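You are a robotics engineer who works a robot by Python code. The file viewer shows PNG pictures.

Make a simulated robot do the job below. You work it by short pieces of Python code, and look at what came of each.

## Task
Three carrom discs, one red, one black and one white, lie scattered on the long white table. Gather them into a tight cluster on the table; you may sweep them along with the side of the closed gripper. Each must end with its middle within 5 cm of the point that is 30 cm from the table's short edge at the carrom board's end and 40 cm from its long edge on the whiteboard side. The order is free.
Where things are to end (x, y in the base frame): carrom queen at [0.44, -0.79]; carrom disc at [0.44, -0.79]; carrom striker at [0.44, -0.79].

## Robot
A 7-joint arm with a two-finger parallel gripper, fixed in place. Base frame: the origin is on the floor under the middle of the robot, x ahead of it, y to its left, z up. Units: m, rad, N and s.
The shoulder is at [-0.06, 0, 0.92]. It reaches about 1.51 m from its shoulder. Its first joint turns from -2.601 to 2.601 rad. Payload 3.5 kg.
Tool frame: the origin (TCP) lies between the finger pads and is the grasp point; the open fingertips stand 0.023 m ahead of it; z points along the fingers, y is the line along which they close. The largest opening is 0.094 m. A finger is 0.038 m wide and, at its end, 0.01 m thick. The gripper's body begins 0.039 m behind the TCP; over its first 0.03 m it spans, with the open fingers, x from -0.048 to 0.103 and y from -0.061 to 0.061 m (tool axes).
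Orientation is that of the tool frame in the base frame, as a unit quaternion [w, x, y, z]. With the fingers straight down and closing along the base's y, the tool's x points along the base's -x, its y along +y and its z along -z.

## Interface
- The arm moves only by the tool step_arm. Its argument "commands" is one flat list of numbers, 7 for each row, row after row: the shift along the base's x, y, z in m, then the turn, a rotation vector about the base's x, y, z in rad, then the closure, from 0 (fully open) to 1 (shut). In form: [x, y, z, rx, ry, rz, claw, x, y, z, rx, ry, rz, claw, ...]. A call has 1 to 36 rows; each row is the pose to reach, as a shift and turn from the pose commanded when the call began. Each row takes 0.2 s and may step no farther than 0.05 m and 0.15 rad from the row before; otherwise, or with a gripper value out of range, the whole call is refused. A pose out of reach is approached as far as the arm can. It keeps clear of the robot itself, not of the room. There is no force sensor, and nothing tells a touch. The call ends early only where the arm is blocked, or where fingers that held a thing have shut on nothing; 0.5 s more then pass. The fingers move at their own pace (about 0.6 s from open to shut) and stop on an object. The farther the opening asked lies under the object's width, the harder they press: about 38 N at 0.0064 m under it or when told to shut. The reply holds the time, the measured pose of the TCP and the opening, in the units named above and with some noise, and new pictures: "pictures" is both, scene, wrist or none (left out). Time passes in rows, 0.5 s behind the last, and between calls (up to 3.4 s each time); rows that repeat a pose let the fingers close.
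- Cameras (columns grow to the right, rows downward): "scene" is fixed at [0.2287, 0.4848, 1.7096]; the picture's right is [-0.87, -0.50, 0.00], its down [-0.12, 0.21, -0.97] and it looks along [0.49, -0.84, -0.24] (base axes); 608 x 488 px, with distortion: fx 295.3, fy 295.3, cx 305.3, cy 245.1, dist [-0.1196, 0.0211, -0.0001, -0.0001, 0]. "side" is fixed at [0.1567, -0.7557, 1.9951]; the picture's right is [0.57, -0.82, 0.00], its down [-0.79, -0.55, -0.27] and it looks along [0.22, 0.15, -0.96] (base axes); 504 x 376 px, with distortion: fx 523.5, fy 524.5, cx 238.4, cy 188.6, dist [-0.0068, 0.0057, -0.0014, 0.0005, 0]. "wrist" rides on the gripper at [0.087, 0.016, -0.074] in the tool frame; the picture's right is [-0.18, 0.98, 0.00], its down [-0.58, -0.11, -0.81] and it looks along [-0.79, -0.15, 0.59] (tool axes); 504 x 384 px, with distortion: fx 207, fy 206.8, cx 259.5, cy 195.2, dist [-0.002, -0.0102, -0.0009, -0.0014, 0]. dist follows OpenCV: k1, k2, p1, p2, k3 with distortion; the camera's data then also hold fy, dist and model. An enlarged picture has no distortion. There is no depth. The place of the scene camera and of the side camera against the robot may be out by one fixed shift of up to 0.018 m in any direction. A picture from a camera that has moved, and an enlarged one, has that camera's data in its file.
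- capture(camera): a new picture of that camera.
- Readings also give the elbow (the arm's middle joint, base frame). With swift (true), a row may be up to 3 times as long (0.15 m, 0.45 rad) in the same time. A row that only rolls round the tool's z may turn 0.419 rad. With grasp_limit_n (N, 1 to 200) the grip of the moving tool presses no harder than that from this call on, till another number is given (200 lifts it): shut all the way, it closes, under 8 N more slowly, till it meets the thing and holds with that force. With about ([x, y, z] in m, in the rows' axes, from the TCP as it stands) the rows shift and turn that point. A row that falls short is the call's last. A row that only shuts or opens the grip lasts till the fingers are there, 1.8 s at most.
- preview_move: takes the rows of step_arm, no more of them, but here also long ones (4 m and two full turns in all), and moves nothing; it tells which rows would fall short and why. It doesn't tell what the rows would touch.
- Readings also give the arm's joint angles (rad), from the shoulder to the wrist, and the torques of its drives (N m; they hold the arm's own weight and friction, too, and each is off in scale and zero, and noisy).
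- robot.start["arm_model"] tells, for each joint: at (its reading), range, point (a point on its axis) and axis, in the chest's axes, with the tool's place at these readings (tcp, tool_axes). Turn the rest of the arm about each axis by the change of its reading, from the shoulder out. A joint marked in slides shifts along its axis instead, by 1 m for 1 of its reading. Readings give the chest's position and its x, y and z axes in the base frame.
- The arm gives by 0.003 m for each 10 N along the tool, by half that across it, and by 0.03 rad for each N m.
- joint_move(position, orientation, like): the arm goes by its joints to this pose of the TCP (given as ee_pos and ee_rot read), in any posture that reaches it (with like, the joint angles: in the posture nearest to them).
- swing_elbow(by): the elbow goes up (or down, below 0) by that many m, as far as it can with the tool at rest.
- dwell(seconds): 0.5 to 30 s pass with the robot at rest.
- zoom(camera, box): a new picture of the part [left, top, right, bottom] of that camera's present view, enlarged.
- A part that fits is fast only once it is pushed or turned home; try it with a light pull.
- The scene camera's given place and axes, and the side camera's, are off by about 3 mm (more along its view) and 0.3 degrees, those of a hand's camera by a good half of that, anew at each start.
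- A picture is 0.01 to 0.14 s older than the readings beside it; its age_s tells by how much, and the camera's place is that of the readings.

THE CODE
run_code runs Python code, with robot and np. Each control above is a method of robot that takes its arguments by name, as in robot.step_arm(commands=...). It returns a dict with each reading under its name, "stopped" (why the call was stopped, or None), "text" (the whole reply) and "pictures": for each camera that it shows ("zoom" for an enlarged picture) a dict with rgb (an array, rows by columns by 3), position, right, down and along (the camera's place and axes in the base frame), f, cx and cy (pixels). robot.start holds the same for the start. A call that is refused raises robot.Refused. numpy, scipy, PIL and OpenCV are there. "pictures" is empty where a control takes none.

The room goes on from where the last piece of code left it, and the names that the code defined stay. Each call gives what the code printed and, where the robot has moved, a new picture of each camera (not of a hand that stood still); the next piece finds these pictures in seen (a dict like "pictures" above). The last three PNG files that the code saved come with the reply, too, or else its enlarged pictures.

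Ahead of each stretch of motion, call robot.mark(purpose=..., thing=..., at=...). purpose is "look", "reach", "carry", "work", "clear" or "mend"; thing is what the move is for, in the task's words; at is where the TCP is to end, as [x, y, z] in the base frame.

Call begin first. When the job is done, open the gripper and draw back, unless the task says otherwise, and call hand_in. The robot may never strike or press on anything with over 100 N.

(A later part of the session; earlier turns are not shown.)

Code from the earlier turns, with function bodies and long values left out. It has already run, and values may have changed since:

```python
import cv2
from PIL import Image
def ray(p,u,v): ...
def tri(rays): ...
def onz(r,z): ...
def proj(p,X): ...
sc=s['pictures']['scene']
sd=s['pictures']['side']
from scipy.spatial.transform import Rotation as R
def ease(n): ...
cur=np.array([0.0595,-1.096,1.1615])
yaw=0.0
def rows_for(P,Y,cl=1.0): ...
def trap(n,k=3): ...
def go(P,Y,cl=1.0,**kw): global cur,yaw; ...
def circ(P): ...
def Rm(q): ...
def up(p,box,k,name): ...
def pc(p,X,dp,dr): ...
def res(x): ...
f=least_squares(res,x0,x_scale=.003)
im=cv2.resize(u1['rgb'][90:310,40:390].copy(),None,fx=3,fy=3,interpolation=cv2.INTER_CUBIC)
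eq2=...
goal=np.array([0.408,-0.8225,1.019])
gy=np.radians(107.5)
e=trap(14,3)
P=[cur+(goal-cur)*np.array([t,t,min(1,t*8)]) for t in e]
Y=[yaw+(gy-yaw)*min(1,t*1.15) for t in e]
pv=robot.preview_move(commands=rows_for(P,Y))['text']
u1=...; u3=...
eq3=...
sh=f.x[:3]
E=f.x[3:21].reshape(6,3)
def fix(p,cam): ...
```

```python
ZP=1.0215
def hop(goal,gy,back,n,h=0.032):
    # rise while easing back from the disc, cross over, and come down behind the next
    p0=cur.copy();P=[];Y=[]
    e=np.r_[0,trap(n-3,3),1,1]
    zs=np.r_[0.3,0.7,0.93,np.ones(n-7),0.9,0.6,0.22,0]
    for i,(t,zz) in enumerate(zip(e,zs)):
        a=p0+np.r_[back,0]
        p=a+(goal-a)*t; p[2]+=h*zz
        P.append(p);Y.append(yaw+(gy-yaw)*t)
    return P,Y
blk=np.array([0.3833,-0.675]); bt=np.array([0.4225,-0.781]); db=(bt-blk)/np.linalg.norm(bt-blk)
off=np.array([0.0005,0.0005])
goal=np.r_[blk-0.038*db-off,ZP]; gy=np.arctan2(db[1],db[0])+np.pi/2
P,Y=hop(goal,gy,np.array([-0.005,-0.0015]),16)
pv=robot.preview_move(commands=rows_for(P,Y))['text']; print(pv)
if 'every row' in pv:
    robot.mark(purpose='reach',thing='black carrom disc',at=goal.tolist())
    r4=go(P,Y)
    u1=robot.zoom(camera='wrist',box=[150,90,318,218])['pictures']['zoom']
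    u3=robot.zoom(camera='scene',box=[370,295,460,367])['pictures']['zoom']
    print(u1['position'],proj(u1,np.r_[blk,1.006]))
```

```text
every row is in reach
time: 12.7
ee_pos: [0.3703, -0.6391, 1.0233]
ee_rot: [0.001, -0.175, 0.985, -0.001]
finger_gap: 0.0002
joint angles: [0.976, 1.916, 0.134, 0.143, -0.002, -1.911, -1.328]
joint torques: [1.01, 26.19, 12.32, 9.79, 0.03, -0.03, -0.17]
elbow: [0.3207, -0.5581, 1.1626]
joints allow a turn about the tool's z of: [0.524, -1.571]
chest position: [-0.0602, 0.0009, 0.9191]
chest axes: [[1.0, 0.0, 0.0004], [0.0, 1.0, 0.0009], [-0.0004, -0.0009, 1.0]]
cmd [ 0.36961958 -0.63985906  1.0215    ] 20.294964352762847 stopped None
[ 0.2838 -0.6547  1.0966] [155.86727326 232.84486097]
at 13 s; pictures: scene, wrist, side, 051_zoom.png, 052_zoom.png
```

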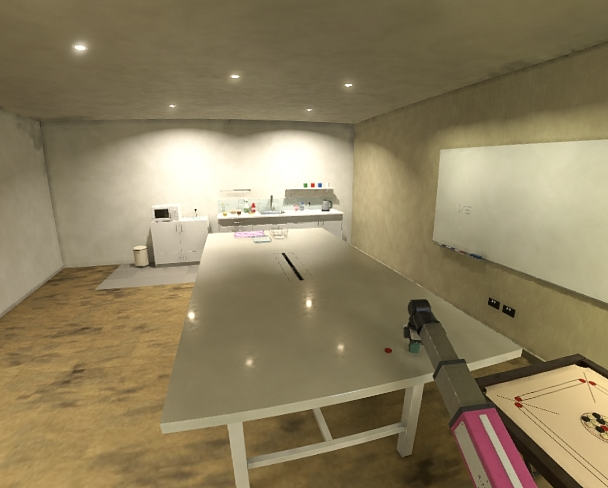

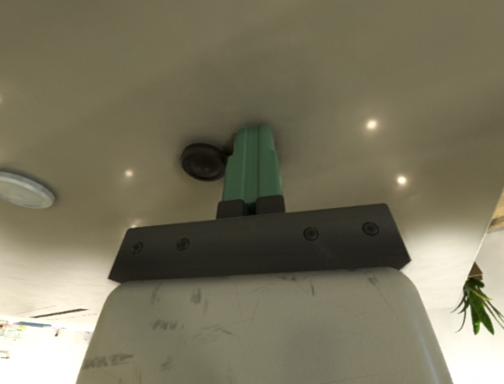

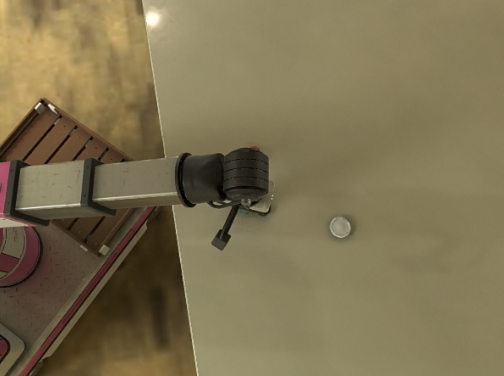

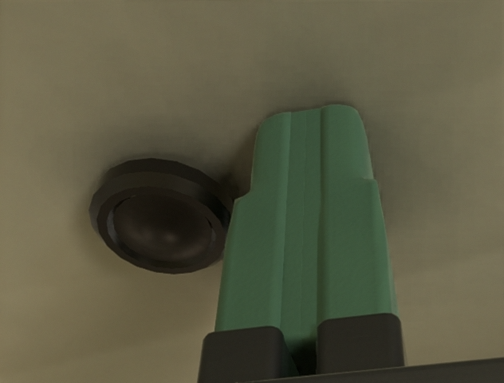

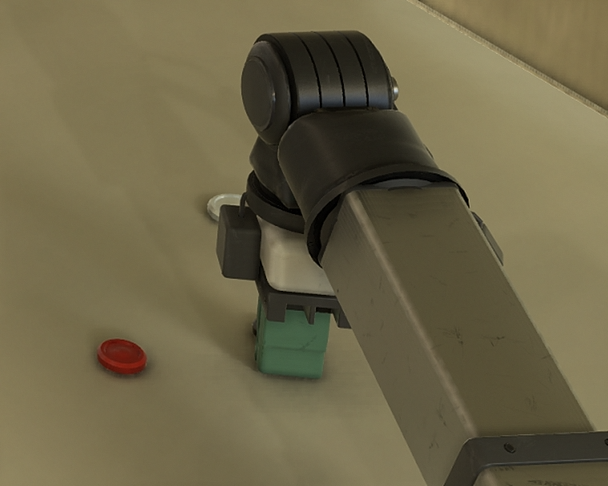

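```python
wh=onz(ray(fix(seen['side'],'side'),340.7,227),1.0053); print('white',wh,'black',onz(ray(u1,161,230),1.006))
bt=np.array([0.4225,-0.7805])
goal=np.r_[bt-0.0257*db-off,1.022]
e=trap(14,3)
P=[cur+(goal-cur)*t for t in e]; Y=[yaw]*len(e)
pv=robot.preview_move(commands=rows_for(P,Y))['text']; print(pv)
if 'every row' in pv:
    robot.mark(purpose='work',thing='black carrom disc',at=goal.tolist())
    r5=go(P,Y)
    u1=robot.zoom(camera='wrist',box=[110,90,298,233])['pictures']['zoom']
    print(u1['position'],proj(u1,np.r_[bt,1.006]),proj(u1,wh))
```

```text
white [ 0.43707615 -0.81819449  1.0053    ] black [ 0.38223553 -0.67388342  1.006     ]
every row is in reach
time: 16.0
ee_pos: [0.4141, -0.7566, 1.0232]
ee_rot: [0.0, -0.176, 0.984, 0.0]
finger_gap: 0.0002
joint angles: [1.009, 1.873, 0.192, 0.202, -0.002, -1.871, -1.361]
joint torques: [0.12, 30.53, 10.84, 8.82, 0.01, -0.15, -0.15]
elbow: [0.3648, -0.6731, 1.1688]
joints allow a turn about the tool's z of: [4.363, -1.571]
chest position: [-0.0602, 0.0007, 0.9191]
chest axes: [[1.0, 0.0, 0.0004], [0.0, 1.0, 0.0011], [-0.0004, -0.0011, 1.0]]
cmd [ 0.41308587 -0.75689547  1.022     ] 20.294964352762847 stopped None
[ 0.328  -0.7721  1.098 ] [297.57964028 195.57466404] [141.57261011 217.10866062]
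at 16 s; pictures: scene, wrist, side, 056_zoom.png
```

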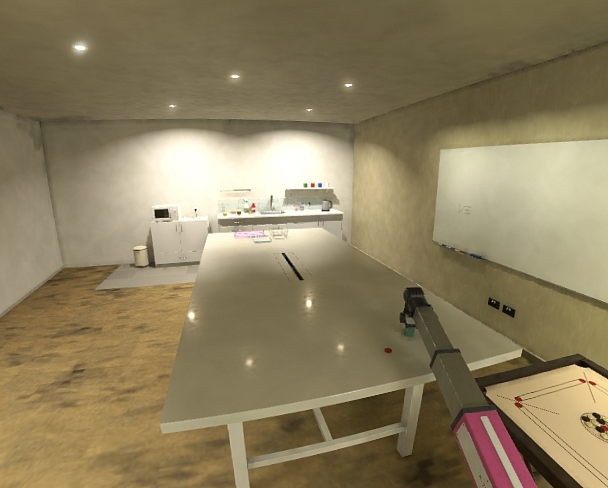

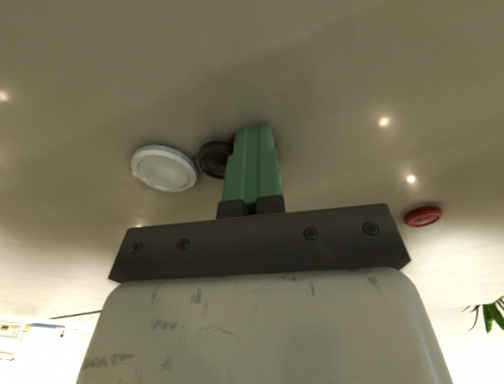

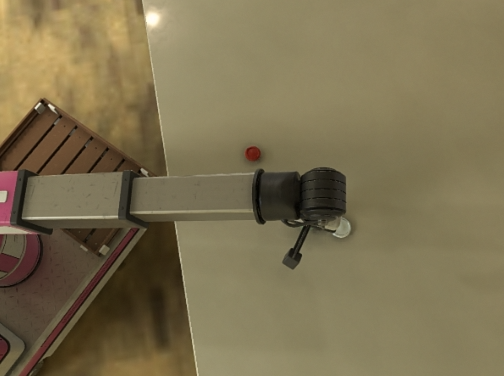

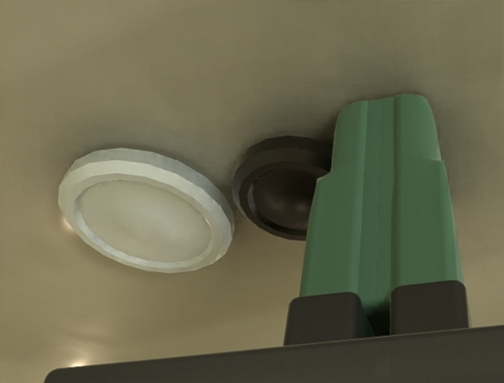

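```python
red=np.array([0.464,-0.595]); rt=np.array([0.458,-0.785]); dr=(rt-red)/np.linalg.norm(rt-red)
goal=np.r_[red-0.037*dr-off,1.0225]; gy=np.arctan2(dr[1],dr[0])+np.pi/2
P,Y=hop(goal,gy,-0.005*db,12,h=0.028)
pv=robot.preview_move(commands=rows_for(P,Y))['text']; print(pv)
if 'every row' in pv:
    robot.mark(purpose='reach',thing='red carrom disc (queen)',at=goal.tolist())
    r6=go(P,Y)
    u1=robot.zoom(camera='wrist',box=[150,90,318,218])['pictures']['zoom']
    u2=robot.zoom(camera='side',box=[280,180,380,255])['pictures']['zoom']
    print(u1['position'],proj(u1,np.r_[red,1.006]))
```

```text
every row is in reach
time: 18.9
ee_pos: [0.4652, -0.5582, 1.0252]
ee_rot: [-0.001, 0.015, 1.0, 0.002]
finger_gap: 0.0002
joint angles: [0.813, 1.918, 0.133, 0.143, 0.002, -1.922, -0.784]
joint torques: [0.62, 25.85, 12.27, 9.43, -0.01, -0.01, -0.23]
elbow: [0.4018, -0.4874, 1.1647]
joints allow a turn about the tool's z of: [0.0, -2.094]
chest position: [-0.0602, 0.001, 0.9191]
chest axes: [[1.0, 0.0, 0.0004], [0.0, 1.0, 0.0007], [-0.0004, -0.0007, 1.0]]
cmd [ 0.46466784 -0.55851843  1.0225    ] -1.8087393224920651 stopped None
[ 0.3802 -0.539   1.0991] [152.20689758 222.94019962]
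at 19 s; pictures: scene, wrist, side, 060_zoom.png, 061_zoom.png
```

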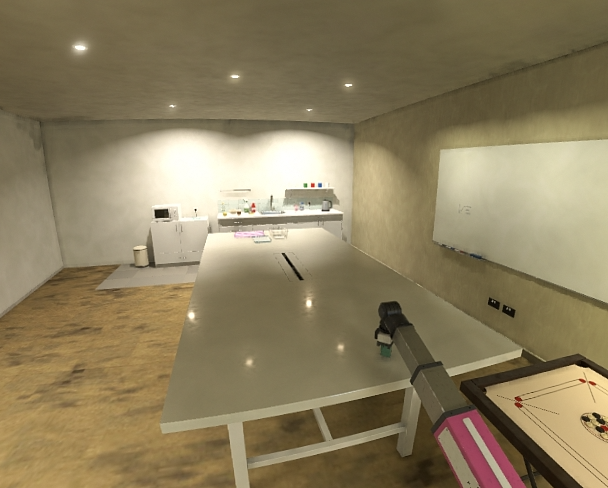

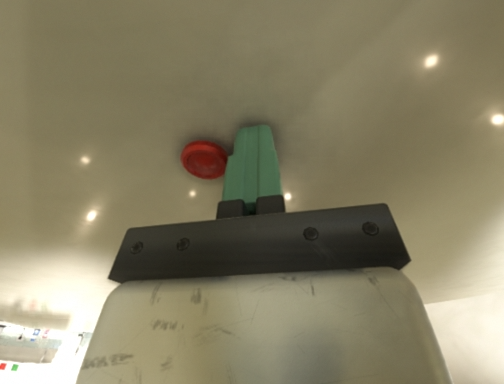

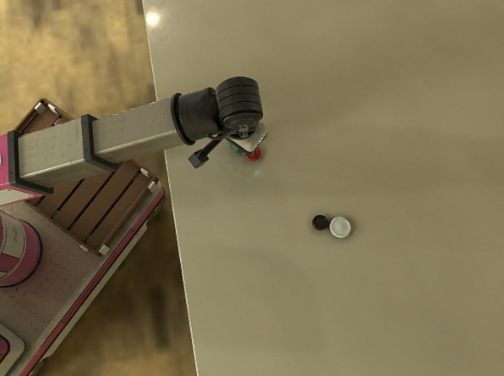

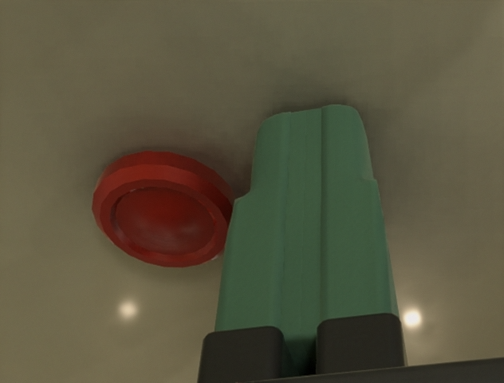

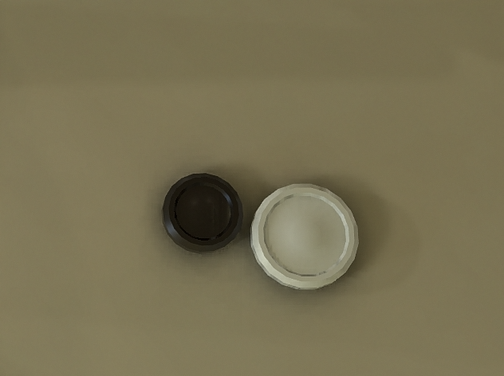

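```python
q=fix(u2,'side')
wh=onz(ray(q,305,235),1.0053);bk=onz(ray(q,203,210),1.006);print(wh,bk,onz(ray(u1,164,220),1.006))
rt=np.array([0.4575,-0.786]); print(np.linalg.norm(rt-wh[:2]),np.linalg.norm(rt-bk[:2]))
goal=np.r_[rt-0.0255*dr-off,1.022]
e=trap(20,3)
P=[cur+(goal-cur)*np.array([t,t,min(1,t*15)]) for t in e]; Y=[yaw]*len(e)
pv=robot.preview_move(commands=rows_for(P,Y))['text']; print(pv)
if 'every row' in pv:
    robot.mark(purpose='work',thing='red carrom disc (queen)',at=goal.tolist())
    r7=go(P,Y)
    u1=robot.zoom(camera='wrist',box=[110,50,320,210])['pictures']['zoom']
    print(u1['position'],proj(u1,np.r_[rt,1.006]),proj(u1,wh),proj(u1,bk))
```

```text
[ 0.43716772 -0.81790393  1.0053    ] [ 0.42289173 -0.78076443  1.006     ] [ 0.46373497 -0.59219123  1.006     ]
0.037832031893007184 0.035002051741944165
every row is in reach
time: 23.3
ee_pos: [0.4595, -0.7602, 1.0242]
ee_rot: [-0.001, 0.015, 1.0, 0.003]
finger_gap: 0.0002
joint angles: [0.97, 1.864, 0.208, 0.216, 0.002, -1.868, -0.941]
joint torques: [0.11, 31.86, 10.3, 7.82, -0.06, -0.13, -0.17]
elbow: [0.4054, -0.6836, 1.1698]
joints allow a turn about the tool's z of: [3.84, -1.92]
chest position: [-0.0602, 0.0007, 0.9191]
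chest axes: [[1.0, 0.0, 0.0004], [0.0, 1.0, 0.0011], [-0.0004, -0.0011, 1.0]]
cmd [ 0.45780486 -0.76101271  1.022     ] -1.8087393224920651 stopped None
[ 0.373  -0.7433  1.0986] [265.79951918 270.17172643] [110.61283907 229.65804349] [228.90715921 147.50896601]
at 23 s; pictures: scene, wrist, side, 065_zoom.png
```

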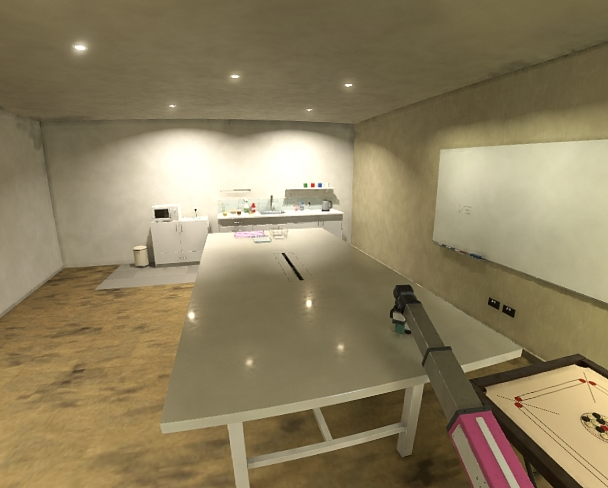

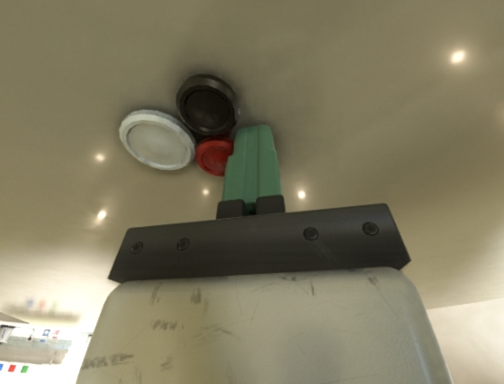

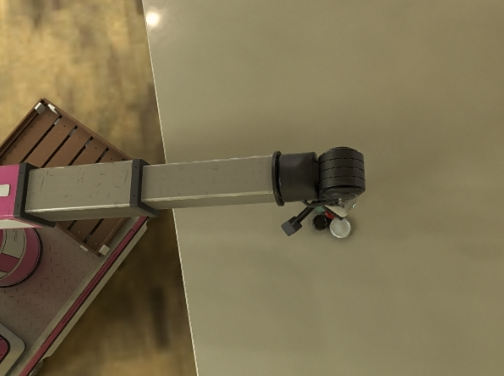

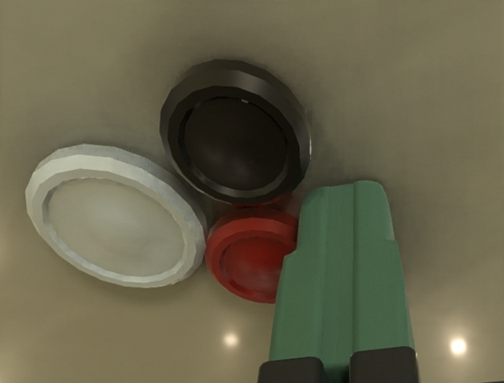

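```python
p0=cur.copy()
D=[(0,.004,.004),(.001,.009,.016),(.005,.015,.035),(.012,.022,.058),(.021,.028,.081),(.03,.033,.1),(.037,.037,.113),(.04,.039,.118)]
P=[p0+d for d in np.array(D)];Y=[yaw]*len(P);cl=[1,1,1,.7,.3,0,0,0]
pv=robot.preview_move(commands=rows_for(P,Y,cl))['text']; print(pv)
if 'every row' in pv:
    robot.mark(purpose='clear',thing='carrom discs',at=P[-1].tolist())
    r8=go(P,Y,cl)
    u2=robot.zoom(camera='side',box=[280,180,380,255])['pictures']['zoom']
    u3=robot.zoom(camera='scene',box=[360,295,450,367])['pictures']['zoom']
    q=fix(u2,'side'); im=u2['rgb'].copy()
    for t in np.linspace(0,6.28,90):
        p=proj(q,[.44+.05*np.cos(t),-.79+.05*np.sin(t),1.006]);cv2.circle(im,(int(p[0]),int(p[1])),1,(0,255,255),-1)
    Image.fromarray(im).save('a.png');Image.fromarray(u3['rgb']).save('b.png')
```

```text
every row is in reach
time: 25.4
ee_pos: [0.4995, -0.7211, 1.1429]
ee_rot: [-0.001, 0.015, 1.0, 0.003]
finger_gap: 0.0942
joint angles: [0.909, 1.981, 0.223, 0.232, 0.003, -1.983, -0.88]
joint torques: [1.15, 30.79, 15.2, 11.83, 0.09, 0.02, -0.26]
elbow: [0.4444, -0.6476, 1.2746]
joints allow a turn about the tool's z of: [0.175, -2.094]
chest position: [-0.0601, 0.0008, 0.9191]
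chest axes: [[1.0, 0.0, 0.0004], [0.0, 1.0, 0.001], [-0.0004, -0.001, 1.0]]
cmd [ 0.49780486 -0.72201271  1.14      ] -1.8087393224920651 stopped None
at 25 s; pictures: scene, wrist, side, a.png, b.png
```

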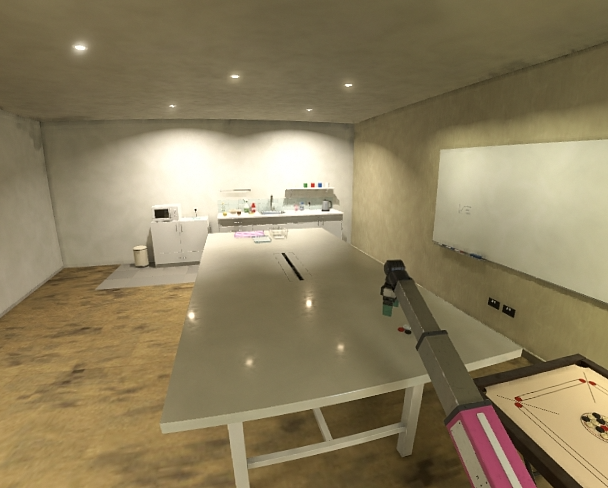

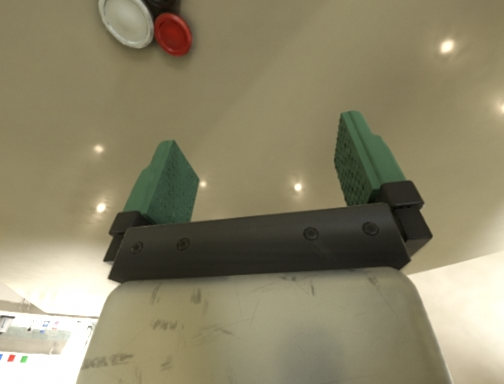

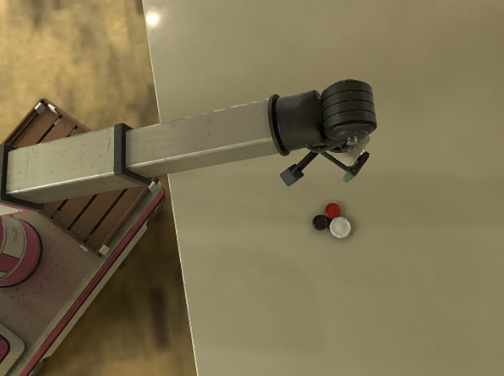

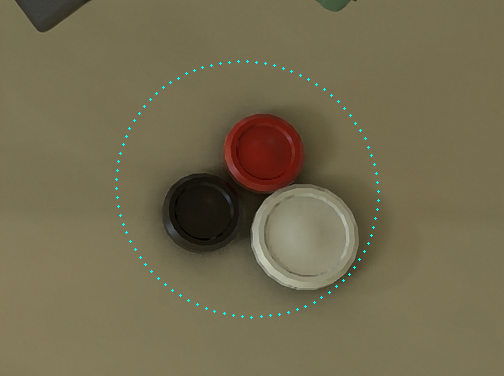

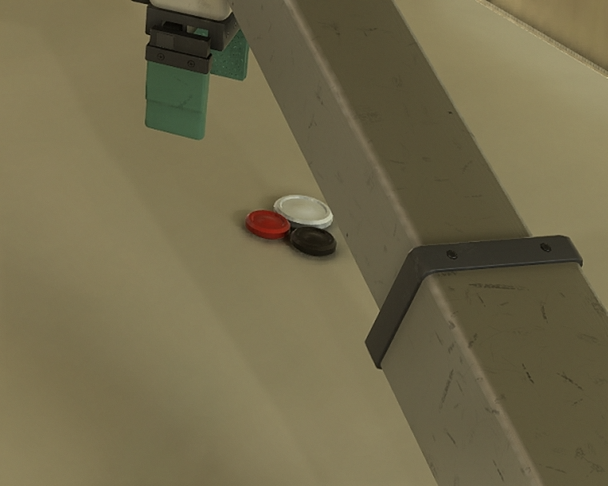

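```python
A=[onz(ray(fix(sd,'side'),*uv),0.9995)[:2] for uv in [(143,0),(197,375)]]
B=[onz(ray(fix(sc,'scene'),*uv),0.9995)[:2] for uv in [(323,229),(522,348)]]
def dl(L,p):
    d=(L[1]-L[0])/np.linalg.norm(L[1]-L[0]);v=p-L[0];return abs(d[0]*v[1]-d[1]*v[0])
for n,uv in [('red',(265,151)),('black',(203,210)),('white',(306,235))]:
    p=onz(ray(q,*uv),1.006)[:2]
    print(n,p.round(3),'to given point',np.linalg.norm(p-[.44,-.79]).round(3),'edges',round(dl(A,p),3),round(dl(B,p),3),'->',np.hypot(dl(A,p)-.3,dl(B,p)-.4).round(3))
```

```text
red [ 0.456 -0.788] to given point 0.016 edges 0.304 0.417 -> 0.017
black [ 0.423 -0.781] to given point 0.019 edges 0.276 0.398 -> 0.024
white [ 0.437 -0.818] to given point 0.028 edges 0.312 0.382 -> 0.022
at 25 s; pictures: none, as the robot has not moved
```

Request:
hand_in()

```text
Handed in.
```

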